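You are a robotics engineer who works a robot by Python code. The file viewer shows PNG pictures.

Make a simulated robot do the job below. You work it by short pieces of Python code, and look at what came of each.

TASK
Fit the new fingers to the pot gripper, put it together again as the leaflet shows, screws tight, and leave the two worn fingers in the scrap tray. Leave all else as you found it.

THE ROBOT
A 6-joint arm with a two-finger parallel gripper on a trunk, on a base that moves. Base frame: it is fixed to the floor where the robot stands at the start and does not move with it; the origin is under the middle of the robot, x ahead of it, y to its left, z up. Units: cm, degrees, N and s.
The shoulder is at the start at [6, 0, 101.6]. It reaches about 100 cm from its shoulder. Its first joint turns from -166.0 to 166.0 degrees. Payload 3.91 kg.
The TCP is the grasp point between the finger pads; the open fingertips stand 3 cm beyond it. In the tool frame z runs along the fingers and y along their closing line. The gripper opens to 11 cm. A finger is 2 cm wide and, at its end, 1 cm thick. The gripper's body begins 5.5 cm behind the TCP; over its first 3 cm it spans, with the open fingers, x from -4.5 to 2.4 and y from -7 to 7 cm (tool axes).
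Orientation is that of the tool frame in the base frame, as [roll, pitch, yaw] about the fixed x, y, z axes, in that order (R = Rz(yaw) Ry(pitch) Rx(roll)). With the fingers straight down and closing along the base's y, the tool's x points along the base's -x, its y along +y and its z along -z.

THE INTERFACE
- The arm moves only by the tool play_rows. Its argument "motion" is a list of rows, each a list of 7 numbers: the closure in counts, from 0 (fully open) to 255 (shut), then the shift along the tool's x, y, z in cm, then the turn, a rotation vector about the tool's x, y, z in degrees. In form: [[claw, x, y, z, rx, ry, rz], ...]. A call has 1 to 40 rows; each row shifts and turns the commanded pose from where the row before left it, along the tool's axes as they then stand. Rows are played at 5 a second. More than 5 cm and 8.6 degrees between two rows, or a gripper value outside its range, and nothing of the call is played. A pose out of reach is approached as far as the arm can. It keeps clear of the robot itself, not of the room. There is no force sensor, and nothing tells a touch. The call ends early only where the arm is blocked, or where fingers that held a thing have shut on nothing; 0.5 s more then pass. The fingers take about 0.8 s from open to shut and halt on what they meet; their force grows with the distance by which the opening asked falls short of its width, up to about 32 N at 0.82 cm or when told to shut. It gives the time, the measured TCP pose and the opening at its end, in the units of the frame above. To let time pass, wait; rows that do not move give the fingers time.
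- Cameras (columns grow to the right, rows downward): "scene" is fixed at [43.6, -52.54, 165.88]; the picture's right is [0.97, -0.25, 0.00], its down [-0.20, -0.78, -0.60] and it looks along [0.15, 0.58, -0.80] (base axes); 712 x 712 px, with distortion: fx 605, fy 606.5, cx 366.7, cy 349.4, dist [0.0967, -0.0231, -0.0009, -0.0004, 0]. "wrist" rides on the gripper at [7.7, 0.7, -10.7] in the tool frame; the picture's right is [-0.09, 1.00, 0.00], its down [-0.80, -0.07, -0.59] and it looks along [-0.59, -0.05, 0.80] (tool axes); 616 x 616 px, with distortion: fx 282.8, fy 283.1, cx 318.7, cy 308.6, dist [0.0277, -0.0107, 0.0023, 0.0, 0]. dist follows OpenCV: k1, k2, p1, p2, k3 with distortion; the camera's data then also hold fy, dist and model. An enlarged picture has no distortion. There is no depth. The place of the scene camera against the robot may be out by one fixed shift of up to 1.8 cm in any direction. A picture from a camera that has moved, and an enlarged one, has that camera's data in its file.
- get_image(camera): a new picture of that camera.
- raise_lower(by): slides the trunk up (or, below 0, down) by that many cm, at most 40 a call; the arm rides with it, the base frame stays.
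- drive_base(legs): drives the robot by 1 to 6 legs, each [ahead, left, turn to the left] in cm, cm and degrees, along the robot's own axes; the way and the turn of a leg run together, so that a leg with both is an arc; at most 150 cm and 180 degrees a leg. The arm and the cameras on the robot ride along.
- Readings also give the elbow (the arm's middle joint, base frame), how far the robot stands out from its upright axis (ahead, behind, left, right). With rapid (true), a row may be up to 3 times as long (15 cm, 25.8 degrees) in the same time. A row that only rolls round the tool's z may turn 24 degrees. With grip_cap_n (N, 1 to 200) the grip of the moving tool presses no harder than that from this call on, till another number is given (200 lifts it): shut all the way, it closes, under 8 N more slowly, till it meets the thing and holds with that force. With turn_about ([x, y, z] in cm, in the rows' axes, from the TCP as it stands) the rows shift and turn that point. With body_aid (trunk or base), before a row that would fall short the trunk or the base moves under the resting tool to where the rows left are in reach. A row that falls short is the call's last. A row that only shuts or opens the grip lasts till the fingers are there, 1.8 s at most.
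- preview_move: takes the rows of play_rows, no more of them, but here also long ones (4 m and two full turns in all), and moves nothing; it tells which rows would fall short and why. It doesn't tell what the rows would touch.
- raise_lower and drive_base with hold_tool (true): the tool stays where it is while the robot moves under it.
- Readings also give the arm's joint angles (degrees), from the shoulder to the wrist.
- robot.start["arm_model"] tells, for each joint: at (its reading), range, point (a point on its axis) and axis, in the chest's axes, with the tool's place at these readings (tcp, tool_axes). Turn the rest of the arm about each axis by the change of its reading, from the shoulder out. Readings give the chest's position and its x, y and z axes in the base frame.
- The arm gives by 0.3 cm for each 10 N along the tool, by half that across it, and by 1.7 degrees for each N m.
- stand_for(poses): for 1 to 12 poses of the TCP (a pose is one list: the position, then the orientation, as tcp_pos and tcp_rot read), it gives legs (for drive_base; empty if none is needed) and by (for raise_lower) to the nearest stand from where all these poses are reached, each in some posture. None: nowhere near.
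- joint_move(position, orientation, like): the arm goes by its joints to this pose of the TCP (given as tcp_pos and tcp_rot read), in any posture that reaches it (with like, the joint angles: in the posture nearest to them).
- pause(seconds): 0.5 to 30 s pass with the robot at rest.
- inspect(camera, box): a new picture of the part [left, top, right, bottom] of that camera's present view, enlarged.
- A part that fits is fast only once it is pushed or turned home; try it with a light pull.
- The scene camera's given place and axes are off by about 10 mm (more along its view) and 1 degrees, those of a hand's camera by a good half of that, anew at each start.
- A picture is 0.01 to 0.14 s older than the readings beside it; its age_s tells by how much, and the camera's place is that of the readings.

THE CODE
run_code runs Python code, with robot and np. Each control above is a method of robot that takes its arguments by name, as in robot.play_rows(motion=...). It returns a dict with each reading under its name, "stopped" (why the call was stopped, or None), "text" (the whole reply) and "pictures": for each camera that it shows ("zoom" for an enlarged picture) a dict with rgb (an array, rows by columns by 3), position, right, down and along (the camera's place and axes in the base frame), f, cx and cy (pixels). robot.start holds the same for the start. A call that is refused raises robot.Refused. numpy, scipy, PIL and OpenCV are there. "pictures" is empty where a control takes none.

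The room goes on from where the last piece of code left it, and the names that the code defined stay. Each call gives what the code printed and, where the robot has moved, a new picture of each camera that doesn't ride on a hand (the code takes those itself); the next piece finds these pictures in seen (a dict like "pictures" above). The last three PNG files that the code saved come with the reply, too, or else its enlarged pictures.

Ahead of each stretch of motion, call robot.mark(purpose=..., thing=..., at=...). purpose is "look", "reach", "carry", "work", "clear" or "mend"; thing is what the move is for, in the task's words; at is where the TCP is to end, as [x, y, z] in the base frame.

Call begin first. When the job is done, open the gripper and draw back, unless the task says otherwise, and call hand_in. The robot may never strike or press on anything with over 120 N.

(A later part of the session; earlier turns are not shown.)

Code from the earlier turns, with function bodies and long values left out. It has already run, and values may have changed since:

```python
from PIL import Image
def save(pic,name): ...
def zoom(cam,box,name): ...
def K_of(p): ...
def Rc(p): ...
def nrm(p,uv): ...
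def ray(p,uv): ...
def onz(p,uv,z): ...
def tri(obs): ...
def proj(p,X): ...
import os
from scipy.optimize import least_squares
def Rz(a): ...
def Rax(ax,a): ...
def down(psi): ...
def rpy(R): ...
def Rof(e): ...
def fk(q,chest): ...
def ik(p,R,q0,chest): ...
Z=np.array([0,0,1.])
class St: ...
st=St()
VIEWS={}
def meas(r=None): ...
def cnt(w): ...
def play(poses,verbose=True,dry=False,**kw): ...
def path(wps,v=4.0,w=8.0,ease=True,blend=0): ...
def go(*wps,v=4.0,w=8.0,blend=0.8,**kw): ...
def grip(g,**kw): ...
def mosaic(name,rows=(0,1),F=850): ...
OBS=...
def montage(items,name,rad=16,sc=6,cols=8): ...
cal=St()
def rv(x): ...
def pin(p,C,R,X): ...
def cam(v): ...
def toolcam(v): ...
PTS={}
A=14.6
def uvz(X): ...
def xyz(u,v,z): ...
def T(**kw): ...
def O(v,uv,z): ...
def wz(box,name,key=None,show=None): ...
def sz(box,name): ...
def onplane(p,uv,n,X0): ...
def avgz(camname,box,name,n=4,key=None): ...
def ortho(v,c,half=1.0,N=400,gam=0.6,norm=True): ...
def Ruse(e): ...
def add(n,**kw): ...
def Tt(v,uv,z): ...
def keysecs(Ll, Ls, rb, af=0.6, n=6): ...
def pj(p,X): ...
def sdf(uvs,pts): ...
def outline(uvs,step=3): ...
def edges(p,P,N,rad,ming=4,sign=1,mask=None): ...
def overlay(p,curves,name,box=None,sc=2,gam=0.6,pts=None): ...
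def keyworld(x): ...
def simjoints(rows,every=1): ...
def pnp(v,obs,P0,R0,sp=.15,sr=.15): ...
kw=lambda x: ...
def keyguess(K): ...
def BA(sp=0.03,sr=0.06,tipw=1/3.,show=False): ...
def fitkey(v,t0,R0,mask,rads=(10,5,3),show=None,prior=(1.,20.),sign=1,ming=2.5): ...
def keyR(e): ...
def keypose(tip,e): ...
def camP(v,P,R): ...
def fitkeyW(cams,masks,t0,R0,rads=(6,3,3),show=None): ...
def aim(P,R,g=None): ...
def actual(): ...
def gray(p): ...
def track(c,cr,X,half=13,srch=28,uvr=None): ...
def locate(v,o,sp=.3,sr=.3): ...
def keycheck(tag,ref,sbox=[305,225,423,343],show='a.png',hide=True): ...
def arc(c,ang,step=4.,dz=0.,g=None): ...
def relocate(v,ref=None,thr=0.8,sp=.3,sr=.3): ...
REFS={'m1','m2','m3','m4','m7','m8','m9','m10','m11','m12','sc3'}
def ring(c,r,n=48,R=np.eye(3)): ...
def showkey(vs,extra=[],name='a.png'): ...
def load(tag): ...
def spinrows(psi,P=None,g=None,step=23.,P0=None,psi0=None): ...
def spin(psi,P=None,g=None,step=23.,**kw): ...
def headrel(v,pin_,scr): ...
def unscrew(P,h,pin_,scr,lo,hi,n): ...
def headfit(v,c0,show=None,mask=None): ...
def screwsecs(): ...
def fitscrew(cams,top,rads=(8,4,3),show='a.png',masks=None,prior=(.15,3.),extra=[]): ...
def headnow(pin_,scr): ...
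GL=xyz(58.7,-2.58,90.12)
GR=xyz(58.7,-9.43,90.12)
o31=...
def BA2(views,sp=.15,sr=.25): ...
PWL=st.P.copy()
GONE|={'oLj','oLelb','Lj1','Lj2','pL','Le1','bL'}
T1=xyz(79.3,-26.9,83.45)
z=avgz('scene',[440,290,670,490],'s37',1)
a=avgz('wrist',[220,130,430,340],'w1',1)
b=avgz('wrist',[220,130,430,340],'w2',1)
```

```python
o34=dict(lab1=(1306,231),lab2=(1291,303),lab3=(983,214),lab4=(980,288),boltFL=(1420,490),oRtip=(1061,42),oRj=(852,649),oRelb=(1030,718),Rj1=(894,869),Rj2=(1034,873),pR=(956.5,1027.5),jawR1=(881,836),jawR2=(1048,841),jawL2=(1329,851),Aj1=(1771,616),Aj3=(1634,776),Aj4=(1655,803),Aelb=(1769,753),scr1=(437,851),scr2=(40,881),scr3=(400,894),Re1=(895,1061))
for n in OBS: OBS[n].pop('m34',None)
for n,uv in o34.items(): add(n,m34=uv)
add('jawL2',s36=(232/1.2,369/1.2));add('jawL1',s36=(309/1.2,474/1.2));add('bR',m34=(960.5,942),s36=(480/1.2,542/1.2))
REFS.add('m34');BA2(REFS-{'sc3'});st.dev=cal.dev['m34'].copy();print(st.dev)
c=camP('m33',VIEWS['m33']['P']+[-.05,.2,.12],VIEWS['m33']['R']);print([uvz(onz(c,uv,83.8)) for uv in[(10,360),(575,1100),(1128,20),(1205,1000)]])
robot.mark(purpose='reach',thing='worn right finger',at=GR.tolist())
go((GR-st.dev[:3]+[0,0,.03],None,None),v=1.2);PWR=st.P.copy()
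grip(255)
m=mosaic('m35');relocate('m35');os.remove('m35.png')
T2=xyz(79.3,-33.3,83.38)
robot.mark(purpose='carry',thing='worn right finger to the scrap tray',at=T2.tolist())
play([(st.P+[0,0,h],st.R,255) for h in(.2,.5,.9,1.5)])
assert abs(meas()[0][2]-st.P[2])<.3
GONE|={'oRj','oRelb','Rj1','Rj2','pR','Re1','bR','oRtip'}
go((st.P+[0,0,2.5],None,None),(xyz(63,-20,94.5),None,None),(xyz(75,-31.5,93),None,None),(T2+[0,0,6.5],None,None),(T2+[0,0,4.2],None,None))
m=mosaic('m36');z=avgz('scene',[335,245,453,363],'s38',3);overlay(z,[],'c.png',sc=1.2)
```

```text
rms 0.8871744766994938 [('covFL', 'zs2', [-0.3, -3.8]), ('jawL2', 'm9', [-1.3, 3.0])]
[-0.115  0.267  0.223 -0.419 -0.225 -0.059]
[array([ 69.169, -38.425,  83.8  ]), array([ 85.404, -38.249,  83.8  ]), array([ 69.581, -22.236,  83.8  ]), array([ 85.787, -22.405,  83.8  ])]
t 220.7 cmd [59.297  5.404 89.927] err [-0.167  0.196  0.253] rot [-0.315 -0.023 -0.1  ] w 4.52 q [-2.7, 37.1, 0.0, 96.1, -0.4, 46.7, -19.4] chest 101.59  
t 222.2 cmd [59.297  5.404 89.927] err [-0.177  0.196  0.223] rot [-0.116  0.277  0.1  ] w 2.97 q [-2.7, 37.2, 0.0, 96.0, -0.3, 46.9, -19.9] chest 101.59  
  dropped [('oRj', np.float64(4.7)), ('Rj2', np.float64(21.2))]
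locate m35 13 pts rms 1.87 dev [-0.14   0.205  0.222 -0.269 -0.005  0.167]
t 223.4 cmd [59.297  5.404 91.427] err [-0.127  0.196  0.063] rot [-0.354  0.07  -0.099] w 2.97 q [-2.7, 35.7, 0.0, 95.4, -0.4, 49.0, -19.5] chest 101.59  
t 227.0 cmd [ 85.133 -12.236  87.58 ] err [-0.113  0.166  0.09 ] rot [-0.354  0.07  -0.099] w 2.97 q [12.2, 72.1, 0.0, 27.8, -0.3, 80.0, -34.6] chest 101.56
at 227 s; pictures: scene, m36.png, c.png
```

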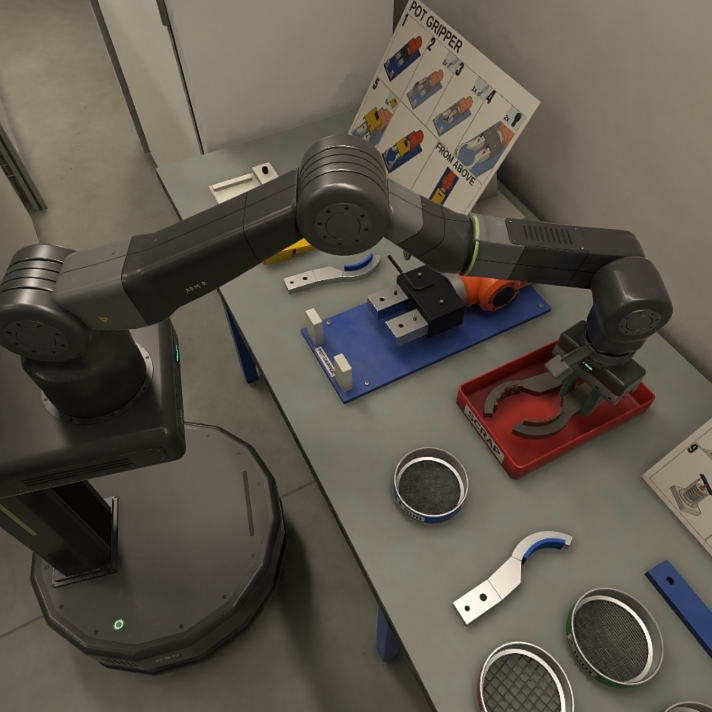

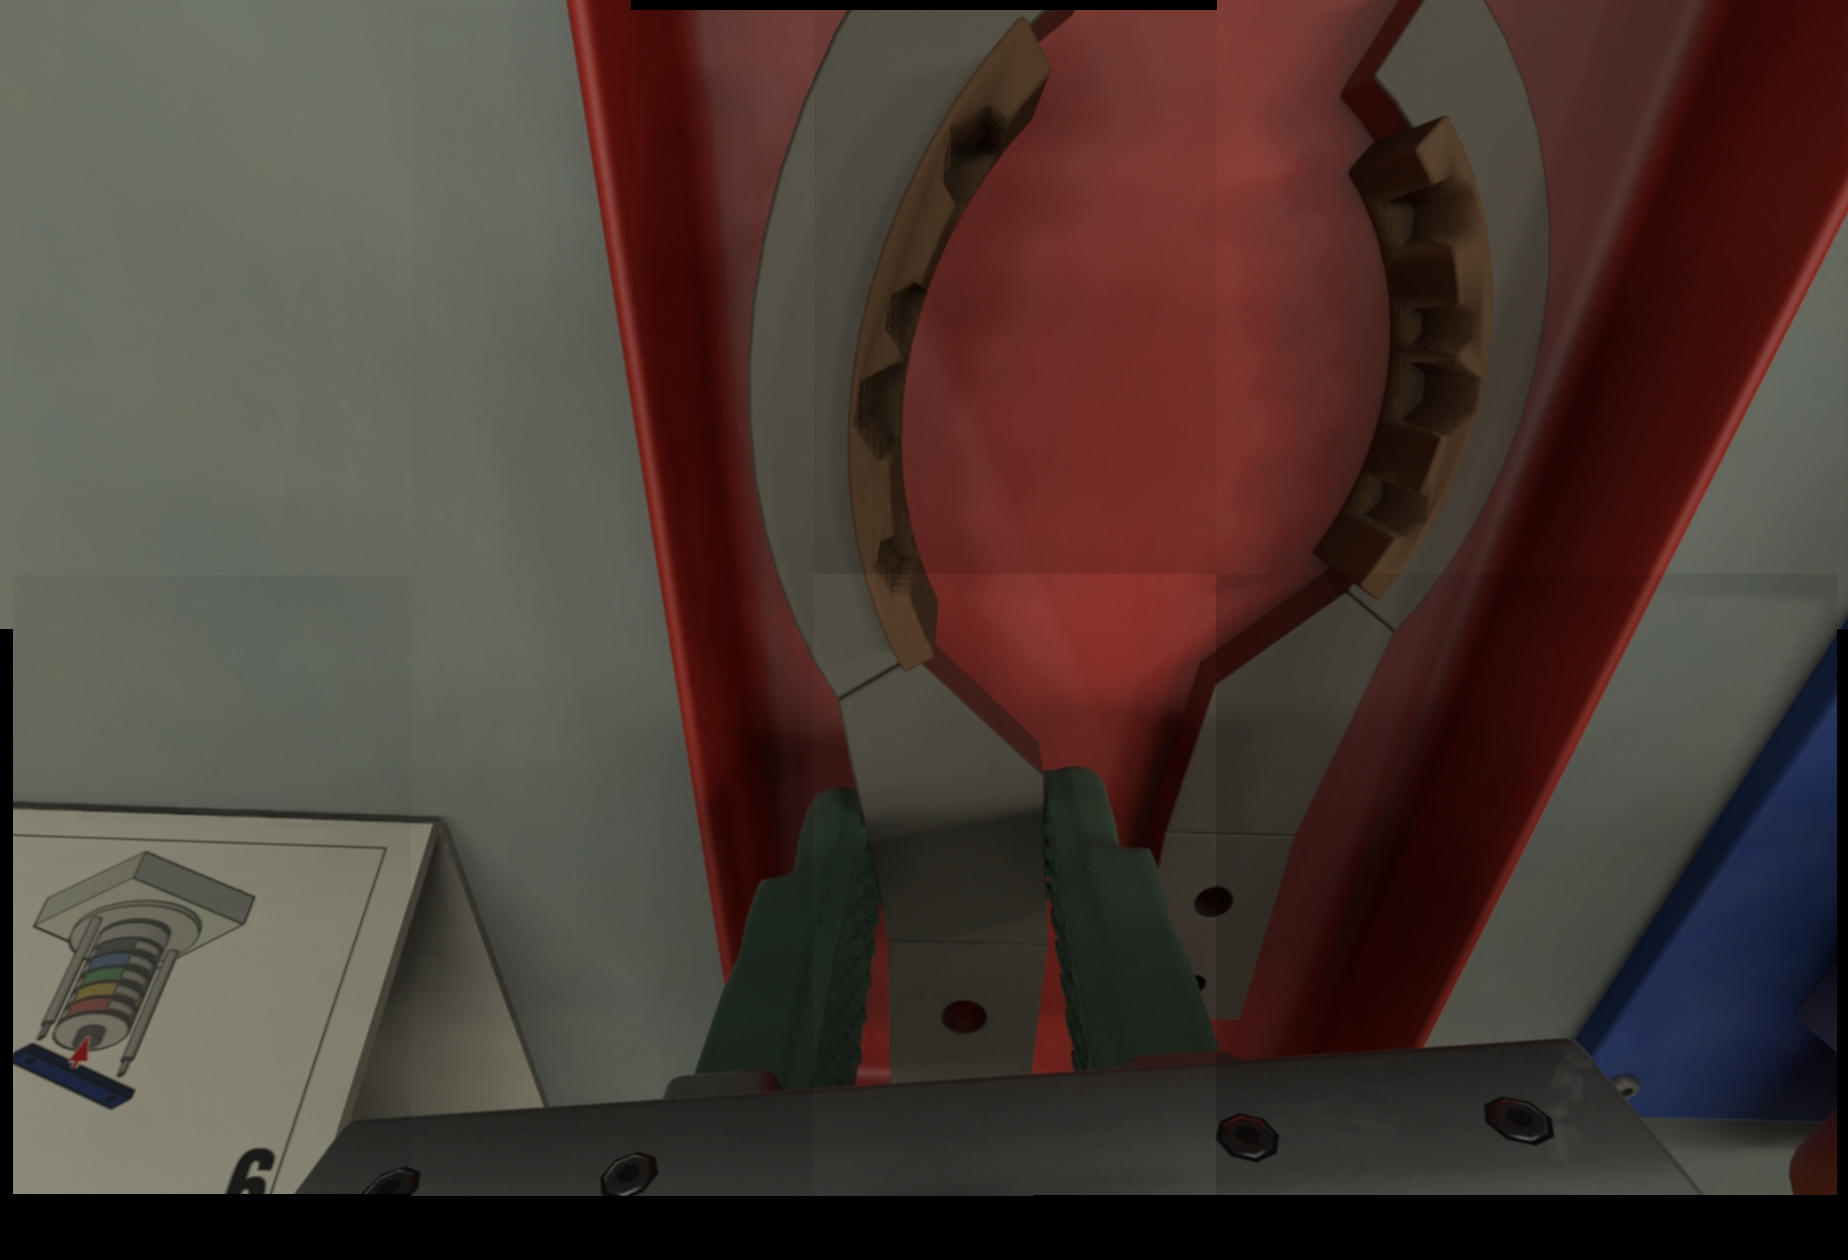

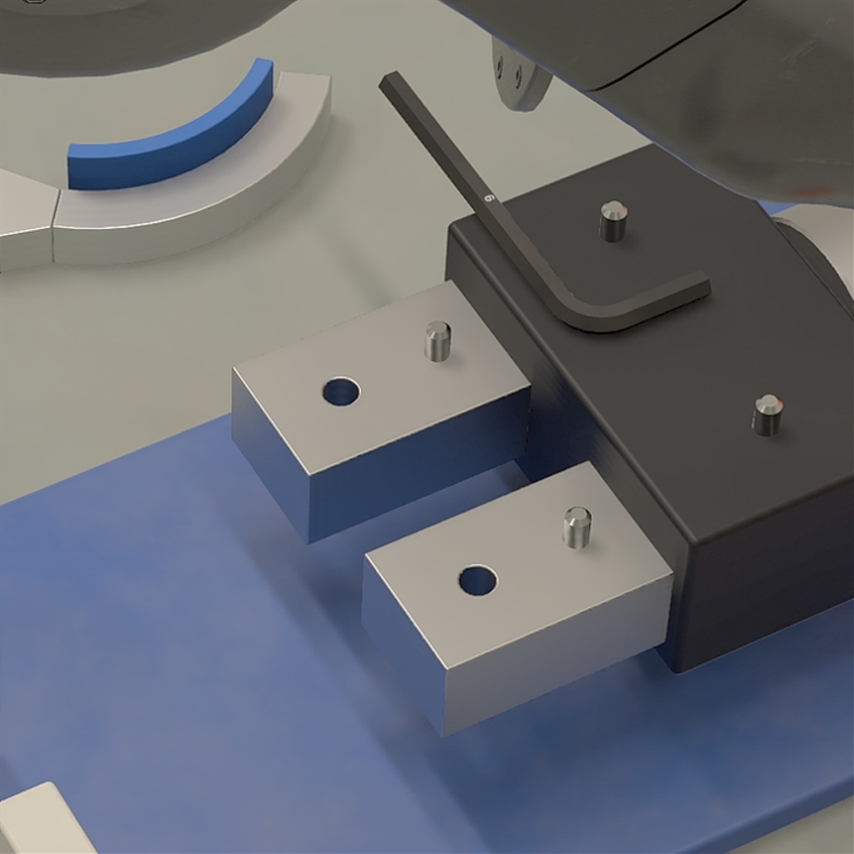

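```python
def rigid2(a,b):
    a=np.array(a);b=np.array(b);ca,cb=a.mean(0),b.mean(0);p=(a-ca)[:,:2];q=(b-cb)[:,:2]
    th=np.degrees(np.arctan2((p[:,0]*q[:,1]-p[:,1]*q[:,0]).sum(),(p*q).sum()));t=cb-Rz(th)@ca
    print('rigid',round(th,2),'res',np.linalg.norm(a@Rz(th).T+t-b,axis=1));return th,t
thA,tA=rigid2([PTS[n] for n in('pL','bL','Lj2','Lj1','oLj','oLelb','Le1')],[PTS[n] for n in('Asmall','Abig','Aj1','Aj2','Aj3','Aelb','Ac2')])
GA=Rz(thA)@(GL+[0,0,.05])+tA;psA=A-8+thA;print(uvz(GA),psA)
go((T2+[0,0,1.0],None,None),(T2-[0,0,.03],None,None),v=1.3,blend=.3)
robot.mark(purpose='clear',thing='worn right finger',at=(T2+[0,0,5]).tolist())
grip(cnt(4.0))
robot.mark(purpose='reach',thing='new left finger',at=GA.tolist())
rows=path([(T2+[0,0,7],None,None),(xyz(74,-28,95),down(38),None),(xyz(64,-6,98),down(115),cnt(4.8)),(GA+xyz(0,-2,11),down(psA-6),None),(GA+[0,-.15,6],down(psA),None),(GA+[0,-.15,2.6],None,None)],v=4,w=14,blend=.7)
play(rows,rapid=True);st.psi=psA
m=mosaic('m37');st.dev=np.array([0,.15,0,0,0,0.]);relocate('m37')
```

```text
rigid 175.12 res [0.019 0.021 0.045 0.006 0.012 0.028 0.056]
[58.415 12.054 83.186] 181.7220661214736
t 228.6 cmd [ 85.133 -12.236  83.35 ] err [-0.193  0.236  0.09 ] rot [-0.354  0.07  -0.099] w 2.97 q [12.2, 74.9, 0.0, 29.0, -0.3, 76.0, -34.6] chest 101.56  
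t 229.3 cmd [ 85.133 -12.236  83.35 ] err [-0.203  0.196  0.09 ] rot [-0.169  0.146 -0.1  ] w 3.97 q [12.2, 75.0, 0.0, 28.9, -0.2, 76.2, -34.6] chest 101.56  
t 234.2 cmd [53.49  26.24  85.786] err [-0.02   0.05   0.104] rot [-0.3   -0.009  0.078] w 4.69 q [-31.2, 39.9, 0.0, 101.9, -0.4, 38.2, -150.2] chest 101.68  
  dropped [('Aelb', np.float64(23.4))]
locate m37 9 pts rms 1.25 dev [ 0.156  0.047  0.168 -0.123  0.044  0.14 ]
at 234 s; pictures: scene, m37.png
```

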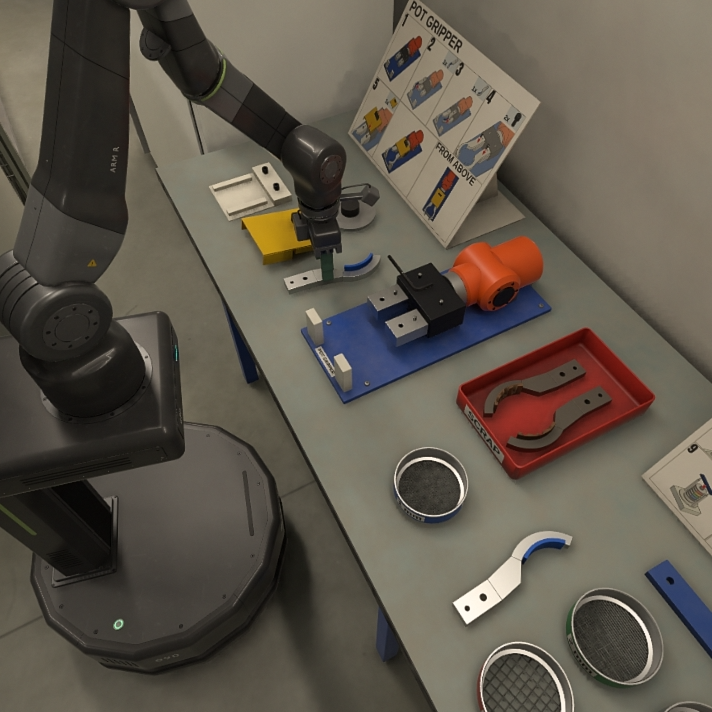

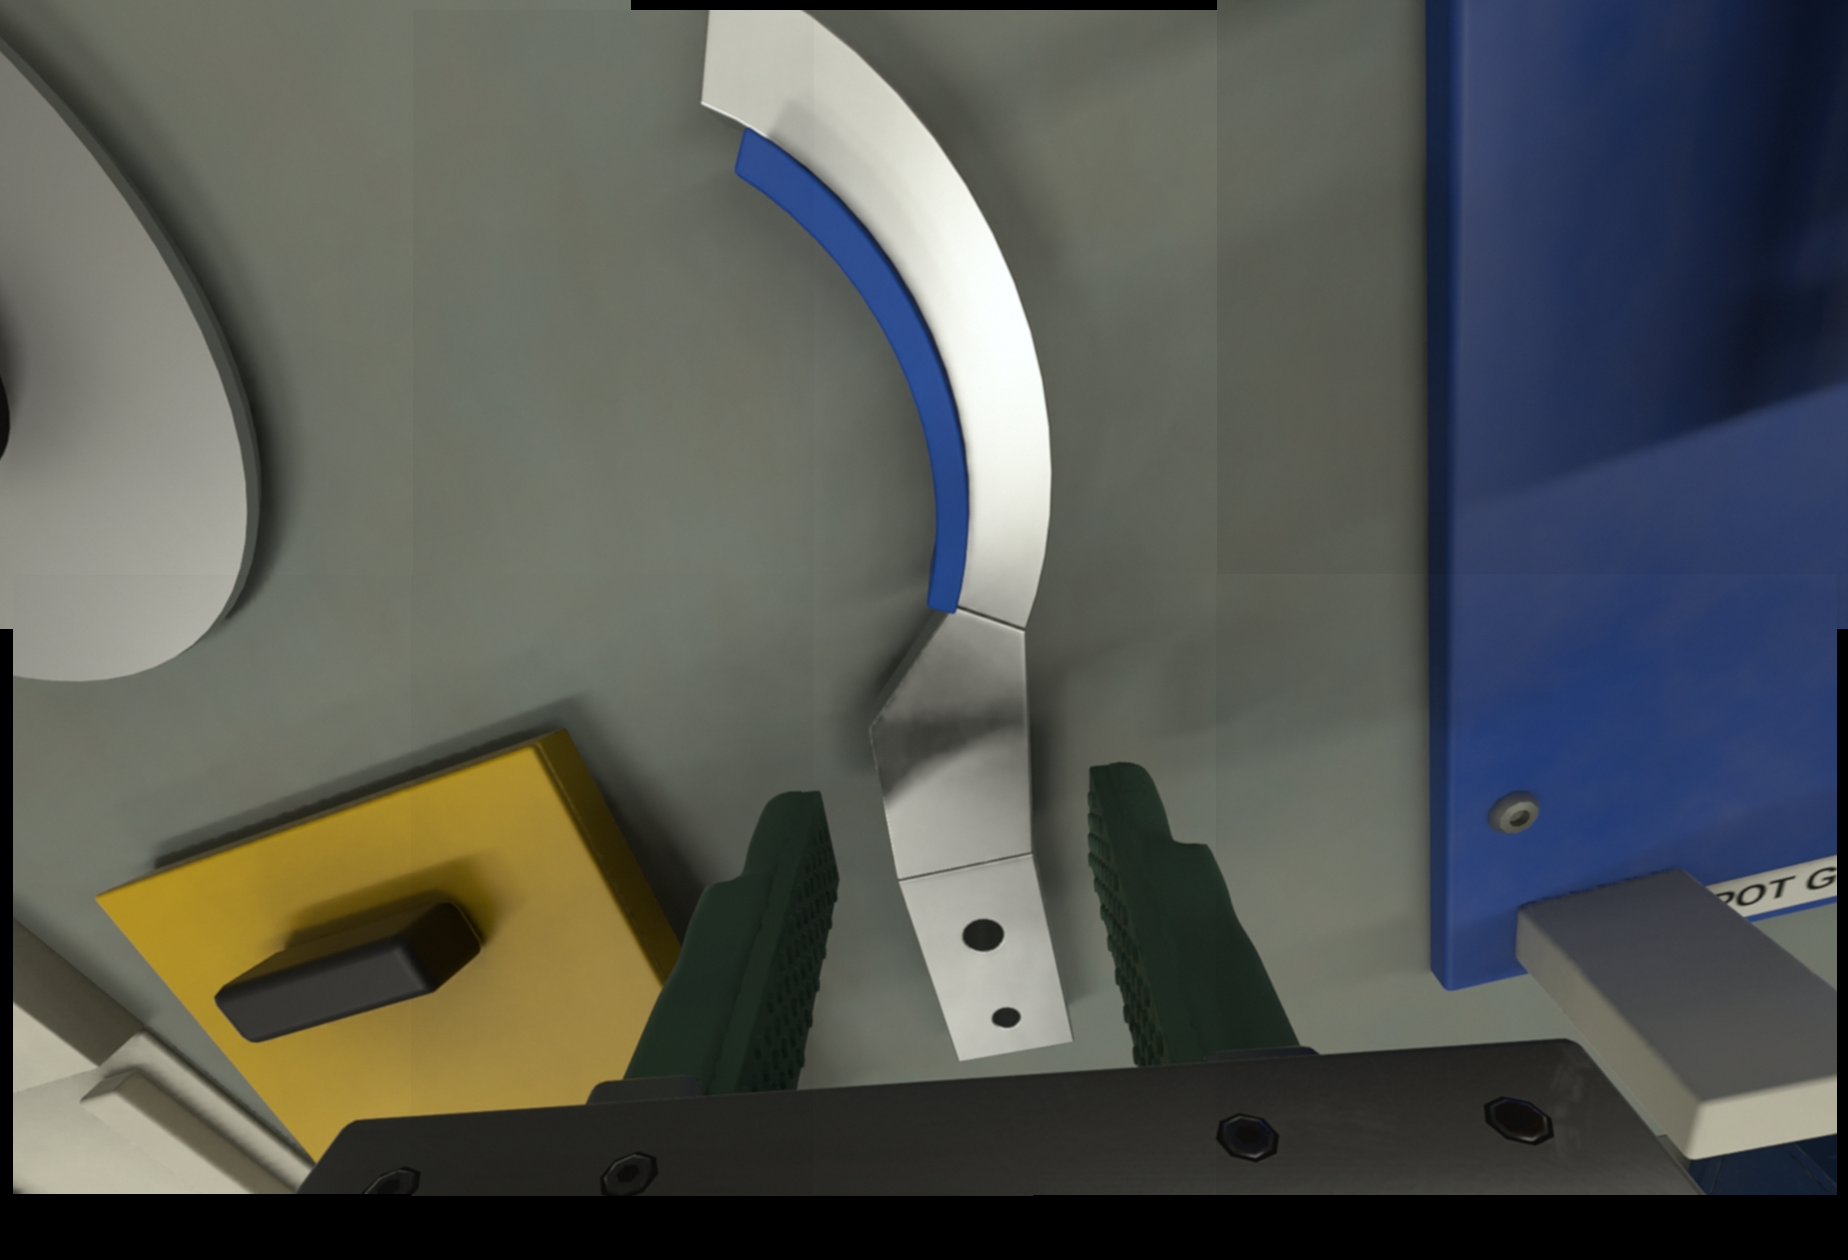

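```python
o37=dict(Asmall=(1006,1017.5),Abig=(983,934.5),Aj1=(1032,854),Aj2=(898,880),Aj3=(1025,629),Aelb=(870,731),Ac1=(1073,1041),Ac2=(959,1060),boltFL=(1519,817))
locate('m37',o37);REFS.add('m37')
add('Atip',m37=(701,103),m29=(36,453),sc5=(596,180),m3=(1011,1000));PTS['Atip'],e=tri([(cam(v),uv) for v,uv in OBS['Atip'].items()]);print(uvz(PTS['Atip']),e)
go((GA-st.dev[:3],None,None),v=1.2)
grip(255)
m=mosaic('m38');os.remove('m38.png')
GONE|={'Asmall','Abig','Aj1','Aj2','Aj3','Aj4','Aelb','Ac1','Ac2','Atip'}
robot.mark(purpose='carry',thing='new left finger onto the left jaw',at=GL.tolist())
rows=path([(st.P+[0,0,4],None,None),(st.P+[0,0,11.5],down(psA-15),None),(xyz(58.3,6,96.5),down(100),None),(PWL+xyz(0,.5,5.5),down(A),None),(PWL+[0,0,3.5],down(A-8),None),(PWL+[0,0,1.8],None,None)],v=3.5,w=11,blend=.7)
play(rows,rapid=True);st.psi=A-8
m=mosaic('m39');st.dev=cal.dev['m31'].copy();REFS|={'m32','s38'};relocate('m39')
z=avgz('scene',[315,235,433,353],'s39',3);overlay(z,[],'c.png',sc=1.3)
```

```text
locate m37 9 pts rms 1.22 dev [ 0.151  0.061  0.163 -0.189  0.149  0.165]
[68.925 12.024 81.379] [0.02, 0.009, 0.014, 0.024]
t 235.7 cmd [53.339 26.329 83.023] err [-0.119  0.201 -0.013] rot [-0.197 -0.106  0.078] w 4.69 q [-31.5, 43.5, 0.0, 102.5, -0.4, 33.9, -149.8] chest 101.68  
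t 236.8 cmd [53.339 26.329 83.023] err [-0.189  0.201  0.057] rot [ 0.     0.    -0.022] w 3.02 q [-31.3, 43.4, 0.0, 102.5, 0.1, 34.0, -150.4] chest 101.69  
t 241.4 cmd [57.536 12.065 91.854] err [-0.096  0.035 -0.034] rot [-0.076 -0.21   0.2  ] w 3.0 q [-11.4, 33.3, 0.0, 98.9, -0.2, 47.4, 4.7] chest 101.68  
  dropped [('boltFL', np.float64(11.1)), ('lab1', np.float64(27.3)), ('lab2', np.float64(6.3)), ('lab3', np.float64(4.1))]
locate m39 5 pts rms 1.21 dev [-0.121  0.076  0.153 -0.138 -0.364  0.214]
at 241 s; pictures: scene, m39.png, c.png
```

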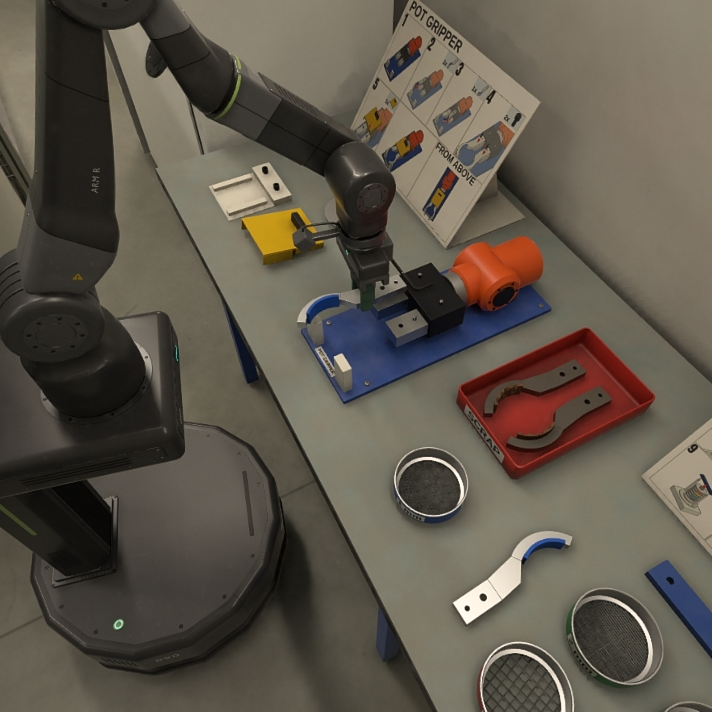

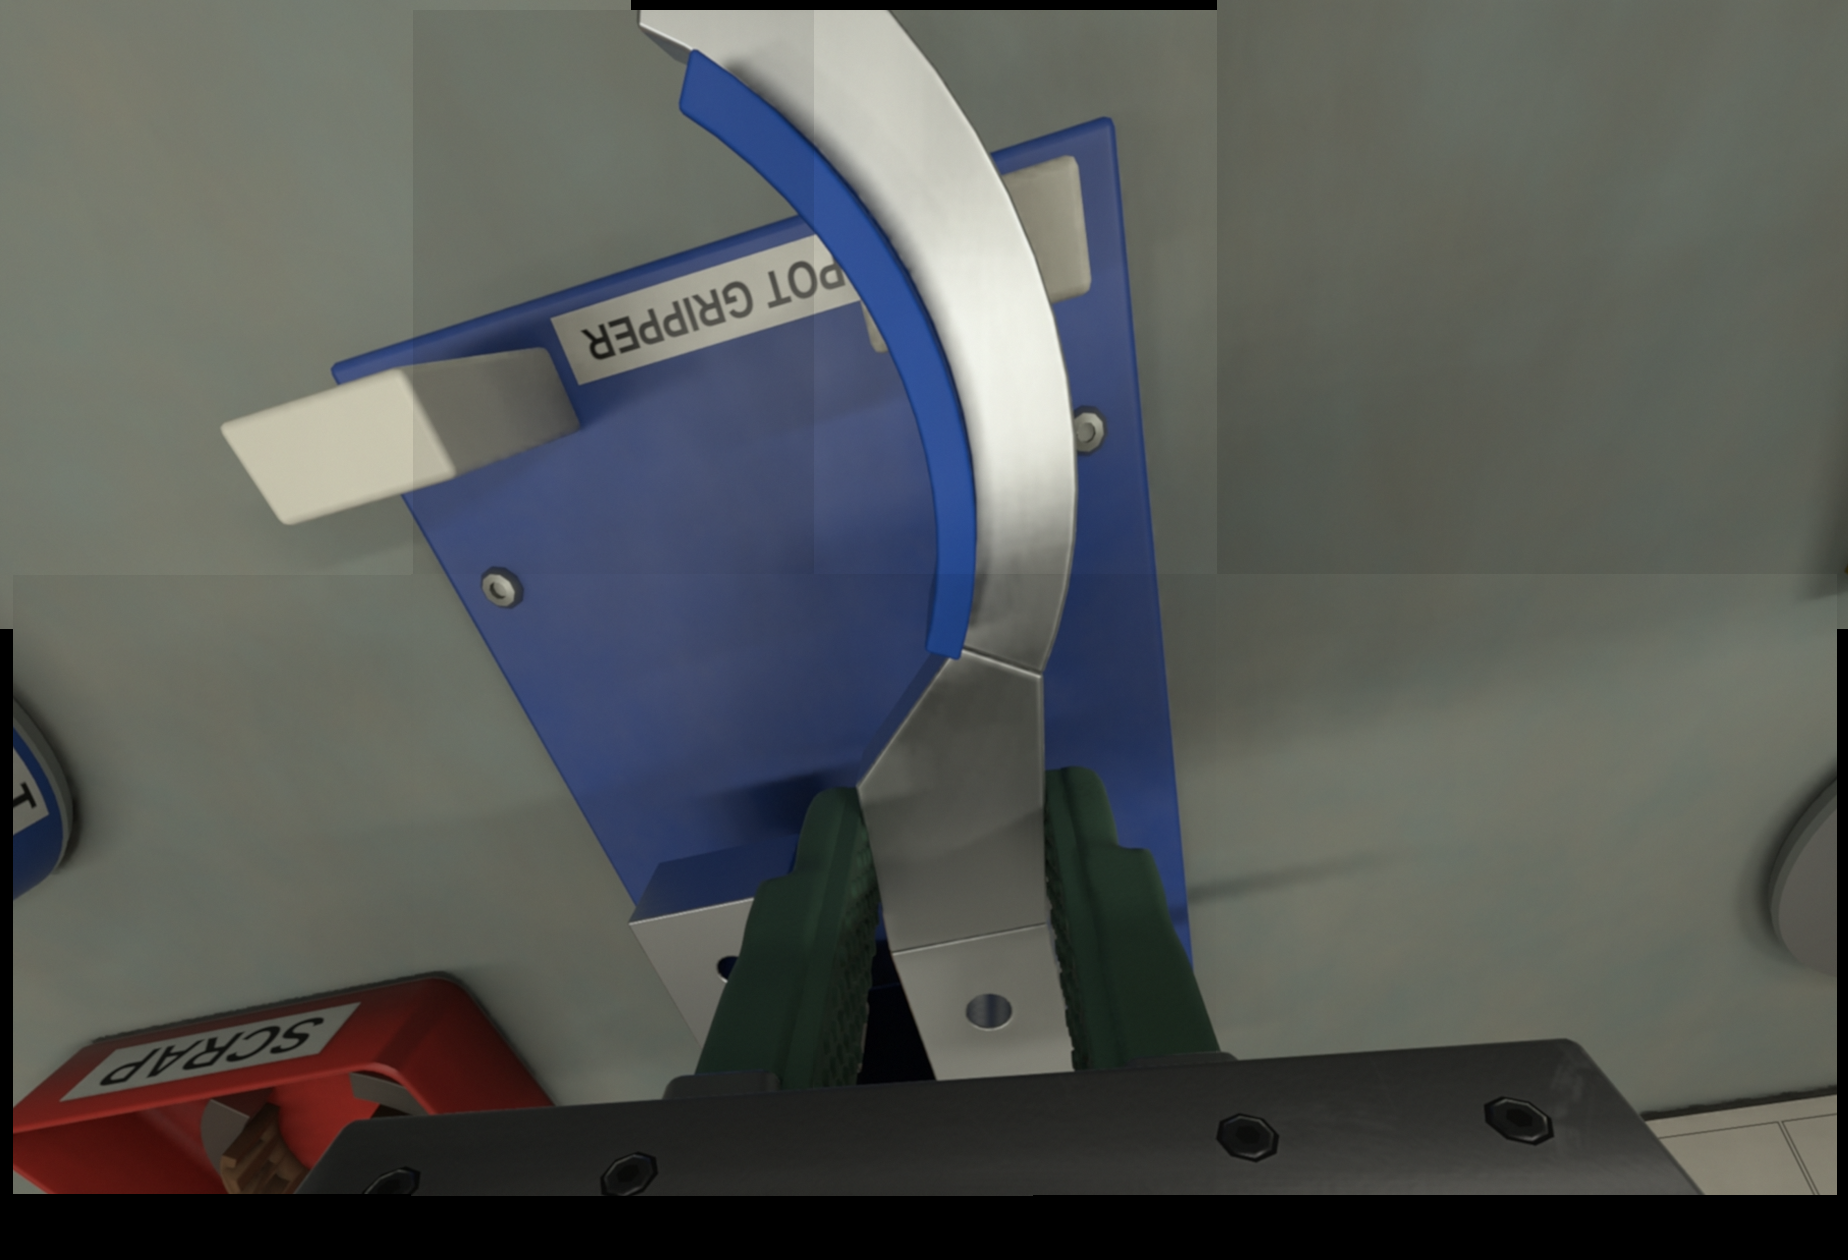

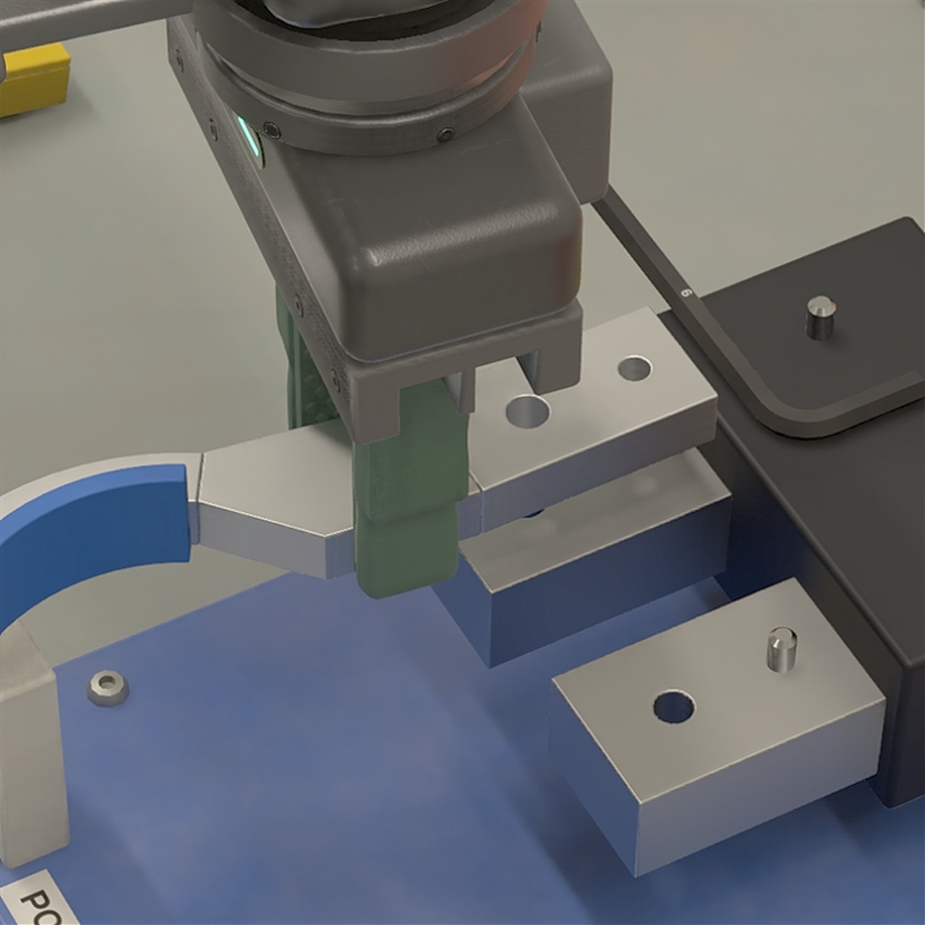

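```python
ML={n:PTS[n].copy() for n in('pL','bL','Lj1','Lj2','oLj','oLelb','Le1')};ML['tip']=Rz(thA).T@(PTS['Atip']-tA)
for n in ML: ML[n][2]=88.425
def fitpart(M,v,ow,s,os_,stat,c0):
    p=VIEWS[v];cs=cam(s)
    def f(x):
        R=rv(x[3:6])@p['R'];C=p['P']+x[:3]+R@cal.t;X=lambda n:rv(x[9:])@(M[n]-c0)+c0+x[6:9]
        return np.r_[np.concatenate([pin(p,C,R@cal.R,PTS[n])-uv for n,uv in stat.items()]+[pin(p,C,R@cal.R,X(n))-uv for n,uv in ow.items()]+[1.5*(pj(cs,X(n))-uv) for n,uv in os_.items()]),(x[:6]-st.dev)/.3,x[9:11]/.4]
    sol=least_squares(f,np.r_[st.dev,0,0,1,0,0,0],loss='soft_l1');x=sol.x
    print('res',dict(zip(list(stat)+list(ow)+['s:'+n for n in os_],np.linalg.norm(sol.fun[:-8].reshape(-1,2),axis=1).round(1).tolist())))
    st.dev=x[:6].copy();cal.dev[v]=st.dev.copy();print('dev',x[:6],'\npart offset at ref',uvz(x[6:9]),'rot',uvz(x[9:]),'sd',np.sqrt(np.diag(np.linalg.inv(sol.jac.T@sol.jac)))[6:])
    for n,uv in stat.items(): OBS[n][v]=tuple(uv)
    return x[6:9],x[9:]
owL=dict(bL=(989,1011.5),Lj1=(892,953),Lj2=(1045,924),oLj=(1042,675),oLelb=(857,788),tip=(639,24))
sc=lambda d,k:{n:np.array(uv)/k for n,uv in d.items()}
off,rot=fitpart(ML,'m39',owL,'s39',sc(dict(pL=(634.5,368),bL=(528,412),Lj1=(482,490),oLelb=(326,536),oLj=(203,452),Le1=(718,396)),1.3),
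 dict(boltFR=(499,589.5),boltFL=(1086.5,431.5),lab3=(551,319),lab4=(579,385),jawR1=(629,923),scr1=(362,1002),scr2=(59,1101),scr3=(327,1048)),ML['pL']);REFS.add('m39')
```

```text
res {'boltFR': 0.1, 'boltFL': 0.5, 'lab3': 1.0, 'lab4': 0.8, 'jawR1': 0.5, 'scr1': 1.6, 'scr2': 2.1, 'scr3': 1.9, 'bL': 0.4, 'Lj1': 0.5, 'Lj2': 0.4, 'oLj': 0.7, 'oLelb': 0.7, 'tip': 0.2, 's:pL': 1.6, 's:bL': 0.6, 's:Lj1': 0.3, 's:oLelb': 0.6, 's:oLj': 0.8, 's:Le1': 0.6}
dev [-0.145  0.056  0.086 -0.215 -0.488  0.292] 
part offset at ref [-0.154 -0.22   1.812] rot [-0.004 -0.029 -0.102] sd [0.01  0.023 0.032 0.313 0.157 0.078]
at 241 s; pictures: none, as the robot has not moved
```

```python
def correct(off,rot,c0,h):
    c=c0+off-st.dev[:3];Rr=Rz(-rot[2]);return c+Rr@(st.P-c)-off+[0,0,h],Rr@st.R
def autopart(M,tag,ow,sref,osref,vref,c0,exp,sbox):
    m=mosaic('m'+tag);os.remove('m'+tag+'.png');c=camP('m'+tag,*actual());stat={}
    for n in OBS:
        if vref in OBS[n] and n not in GONE:
            uv,s=track(c,cam(vref),PTS[n],uvr=OBS[n][vref],srch=18)
            if s>.85: stat[n]=uv
    z=avgz('scene',sbox,'s'+tag,3);os_={};cr=cam(sref)
    for n,uvr in osref.items():
        uv,s=track(cam('s'+tag),cr,M[n]+exp,uvr=uvr,srch=12,half=16)
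        if s>.8: os_[n]=uv
    overlay(z,[(list(os_.values()),(255,0,0))],'c.png',sc=1.3)
    return fitpart(M,'m'+tag,ow,'s'+tag,os_,stat,c0)
osL=sc(dict(pL=(634.5,368),bL=(528,412),Lj1=(482,490),oLelb=(326,536),oLj=(203,452),Le1=(718,396)),1.3)
p,R=correct(off,rot,ML['pL'],1.0)
go((p,R,None),v=.5)
off,rot=autopart(ML,'40',owL,'s39',osL,'m39',ML['pL'],Z*1.0,[315,235,433,353])
```

```text
t 242.6 cmd [57.632 12.305 91.042] err [-0.162  0.125  0.028] rot [-0.064 -0.31   0.198] w 3.0 q [-11.7, 34.4, 0.0, 99.0, -0.2, 46.2, 4.9] chest 101.68  
res {'boltFR': 0.2, 'jawR1': 0.2, 'lab3': 0.9, 'lab4': 0.6, 'scr1': 0.2, 'scr3': 0.8, 'bL': 0.4, 'Lj1': 0.6, 'Lj2': 0.3, 'oLj': 0.6, 'oLelb': 0.6, 'tip': 0.4, 's:pL': 1.6, 's:bL': 0.7, 's:Lj1': 0.1, 's:oLelb': 0.5, 's:oLj': 0.6, 's:Le1': 0.4}
dev [-0.129  0.098  0.013 -0.439 -0.492  0.222] 
part offset at ref [0.024 0.022 0.926] rot [-0.043 -0.003 -0.07 ] sd [0.01  0.023 0.031 0.311 0.148 0.074]
at 243 s; pictures: scene, c.png
```

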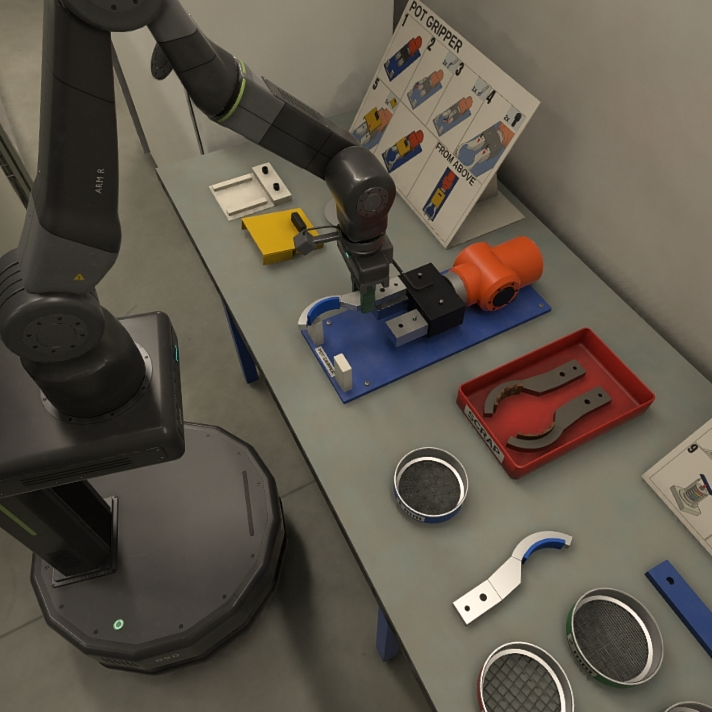

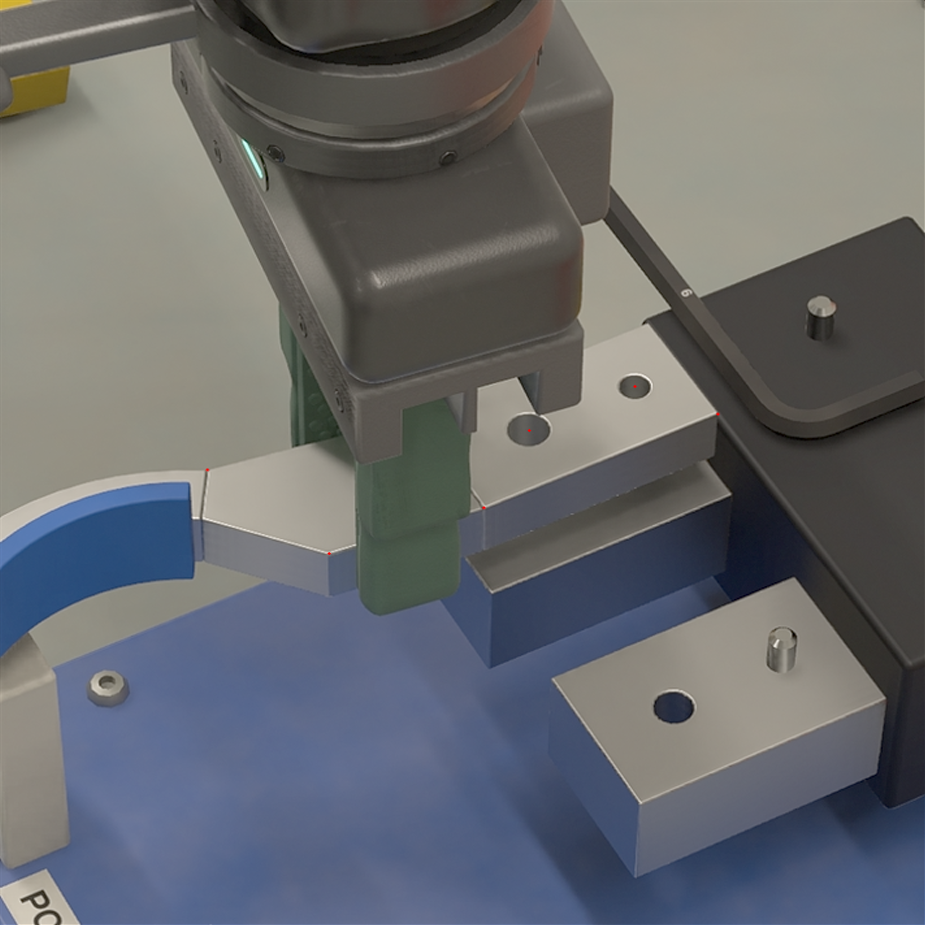

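```python
p,R=correct(off,rot*0,ML['pL'],-.15)
go((p,None,None),v=.35)
off,rot=autopart(ML,'41',owL,'s39',osL,'m39',ML['pL'],Z*0.05,[315,235,433,353])
print([ (n,(track(toolcam('m41'),toolcam('m39'),onz(toolcam('m39'),uv,1.7),srch=8)[0]-uv).round(1)) for n,uv in owL.items() if n!='tip'])
```

```text
t 243.8 cmd [57.615 12.278 89.966] err [-0.275  0.152  0.144] rot [-0.076 -0.21   0.198] w 3.0 q [-11.6, 35.4, 0.0, 99.4, -0.2, 44.9, 4.8] chest 101.69  
res {'boltFR': 0.1, 'boltFL': 0.6, 'jawR1': 0.5, 'lab3': 1.2, 'lab4': 0.8, 'scr1': 0.3, 'scr3': 0.8, 'bL': 0.3, 'Lj1': 0.5, 'Lj2': 0.4, 'oLj': 0.4, 'oLelb': 0.8, 'tip': 0.2, 's:pL': 1.4, 's:bL': 0.4, 's:Lj1': 0.5, 's:oLelb': 1.1, 's:oLj': 0.3, 's:Le1': 0.7}
dev [-0.139  0.085  0.19  -0.418 -0.417  0.221] 
part offset at ref [-0.012 -0.009  0.008] rot [ 0.002  0.155 -0.078] sd [0.01  0.021 0.03  0.308 0.15  0.073]
Traceback (most recent call last):
  File "code74", line 5, in <module>
    print([ (n,(track(toolcam('m41'),toolcam('m39'),onz(toolcam('m39'),uv,1.7),srch=8)[0]-uv).round(1)) for n,uv in owL.items() if n!='tip'])
                ~~~~~~~~~~~~~~~~~~~~~~~~~~~~~~~~~~~~~~~~~~~~~~~~~~~~~~~~~~~~~~~~~~~~~~~~~^~~
TypeError: unsupported operand type(s) for -: 'NoneType' and 'tuple'
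at 244 s; pictures: scene, c.png
```

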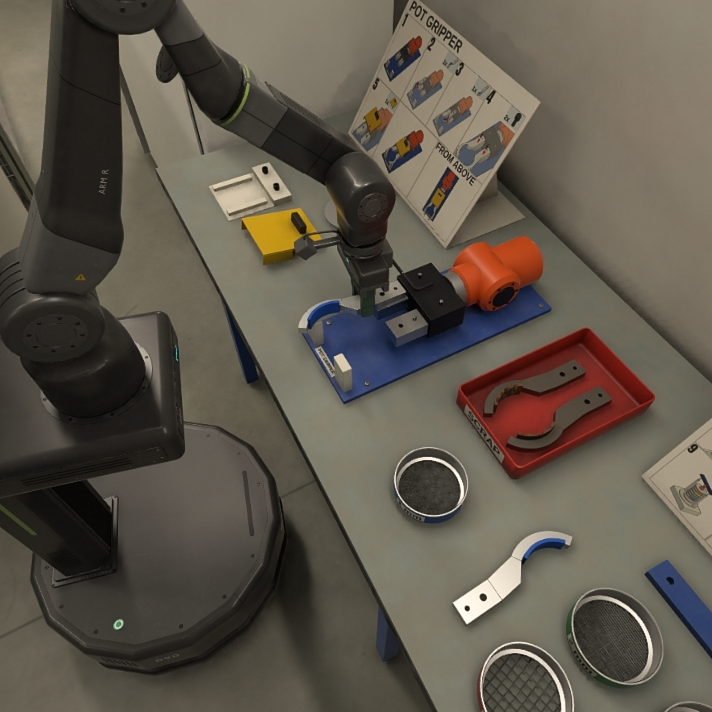

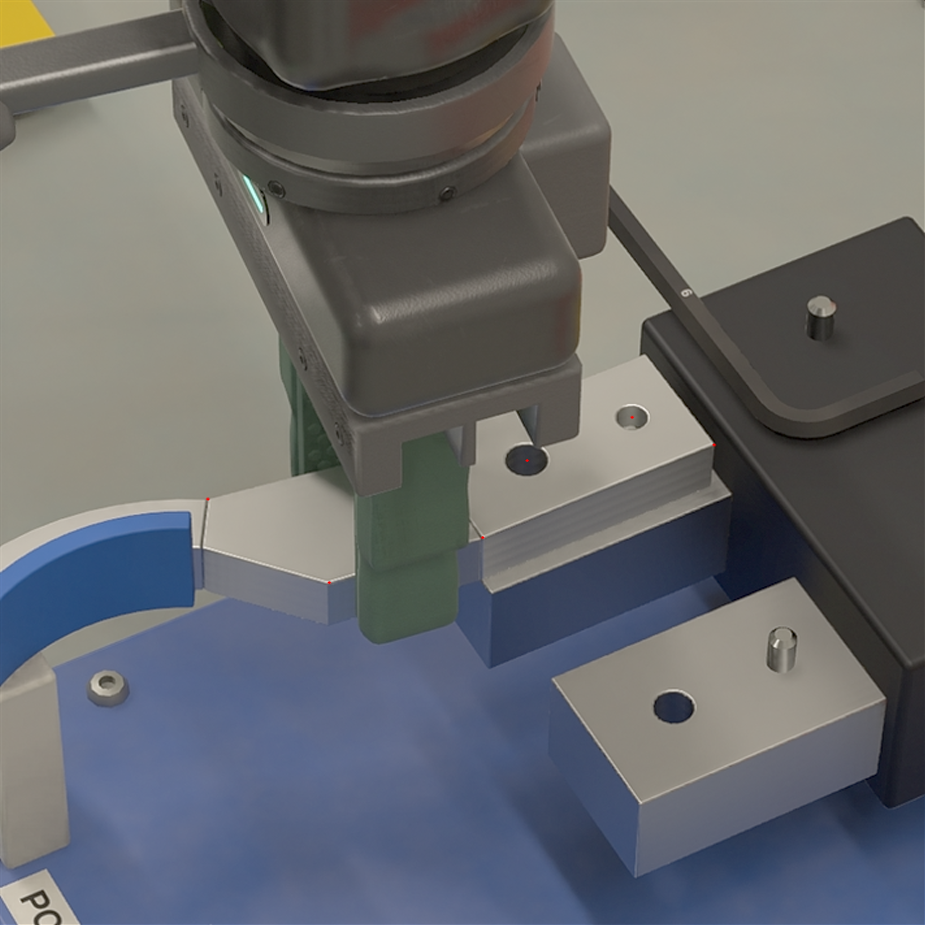

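```python
MR={n:PTS[n].copy() for n in('pR','bR','Rj1','Rj2','oRj','oRelb','Re1')};MR['tip']=PTS['oRtip'].copy()
for n in MR: print(n,uvz(MR[n]));MR[n][2]=88.41
Bp=dict(pR=(156,497),bR=(223,452),Rj1=(244,378),Rj2=(302,461),oRj=(344,282),oRelb=(380,391),Re1=(98,477),tip=(585,234))
thB,tB=rigid2([MR[n] for n in Bp],[onz(cam('zf'),uv,81.35) for uv in Bp.values()])
GB=Rz(thB)@(GR+[0,0,.05])+tB;psB=A+8+thB;print(uvz(GB),psB)
assert -165<psB<-145
robot.mark(purpose='work',thing='new left finger: press home',at=(st.P-[0,0,.25]).tolist())
p=st.P.copy();play([(p-[0,0,h],st.R,255) for h in(.12,.25,.25,.05,-.1)])
robot.mark(purpose='clear',thing='new left finger',at=(st.P+[0,0,4]).tolist())
grip(cnt(4.6))
robot.mark(purpose='reach',thing='new right finger',at=GB.tolist())
rows=path([(st.P+[0,0,4],None,None),(xyz(58.3,-9,96),down(-18),None),(xyz(56.5,-40,94),down(psB+22),None),(GB+[0,-.1,8],down(psB),cnt(4.8)),(GB+[0,-.1,2.8],None,None)],v=4,w=14,blend=.7)
play(rows,rapid=True);st.psi=psB
m=mosaic('m42');z=avgz('scene',[290,250,440,400],'s42',2);overlay(z,[(pj(cam('s42'),np.array(list(ML.values()))),(255,0,0))],'c.png',sc=1.3)
```

```text
pR [65.035 -9.176 88.378]
bR [62.423 -9.18  88.399]
Rj1 [ 60.531 -10.648  88.401]
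Rj2 [60.528 -7.716 88.427]
oRj [ 55.92  -11.39   88.411]
oRelb [57.078 -8.126 88.405]
Re1 [ 66.196 -10.638  88.414]
tip [48.209 -8.528 88.389]
rigid -176.9 res [0.03  0.042 0.012 0.006 0.028 0.024 0.042 0.045]
[ 55.536 -49.003  83.11 ] -154.29666678410294
t 245.0 cmd [57.615 12.278 90.066] err [-0.275  0.192  0.034] rot [-0.064 -0.31   0.198] w 3.0 q [-11.7, 35.4, 0.0, 99.4, -0.2, 44.9, 4.9] chest 101.54  
t 246.0 cmd [57.615 12.278 90.066] err [-0.305  0.142  0.084] rot [-0.076 -0.21   0.198] w 4.6 q [-11.6, 35.4, 0.0, 99.4, -0.2, 45.0, 4.9] chest 101.56  
t 250.4 cmd [ 66.095 -33.522  85.91 ] err [-0.075  0.262  0.23 ] rot [ 0.09   0.043 -0.103] w 4.6 q [34.3, 63.3, 0.0, 49.8, 0.1, 66.8, 120.1] chest 101.58
at 250 s; pictures: scene, m42.png, c.png
```

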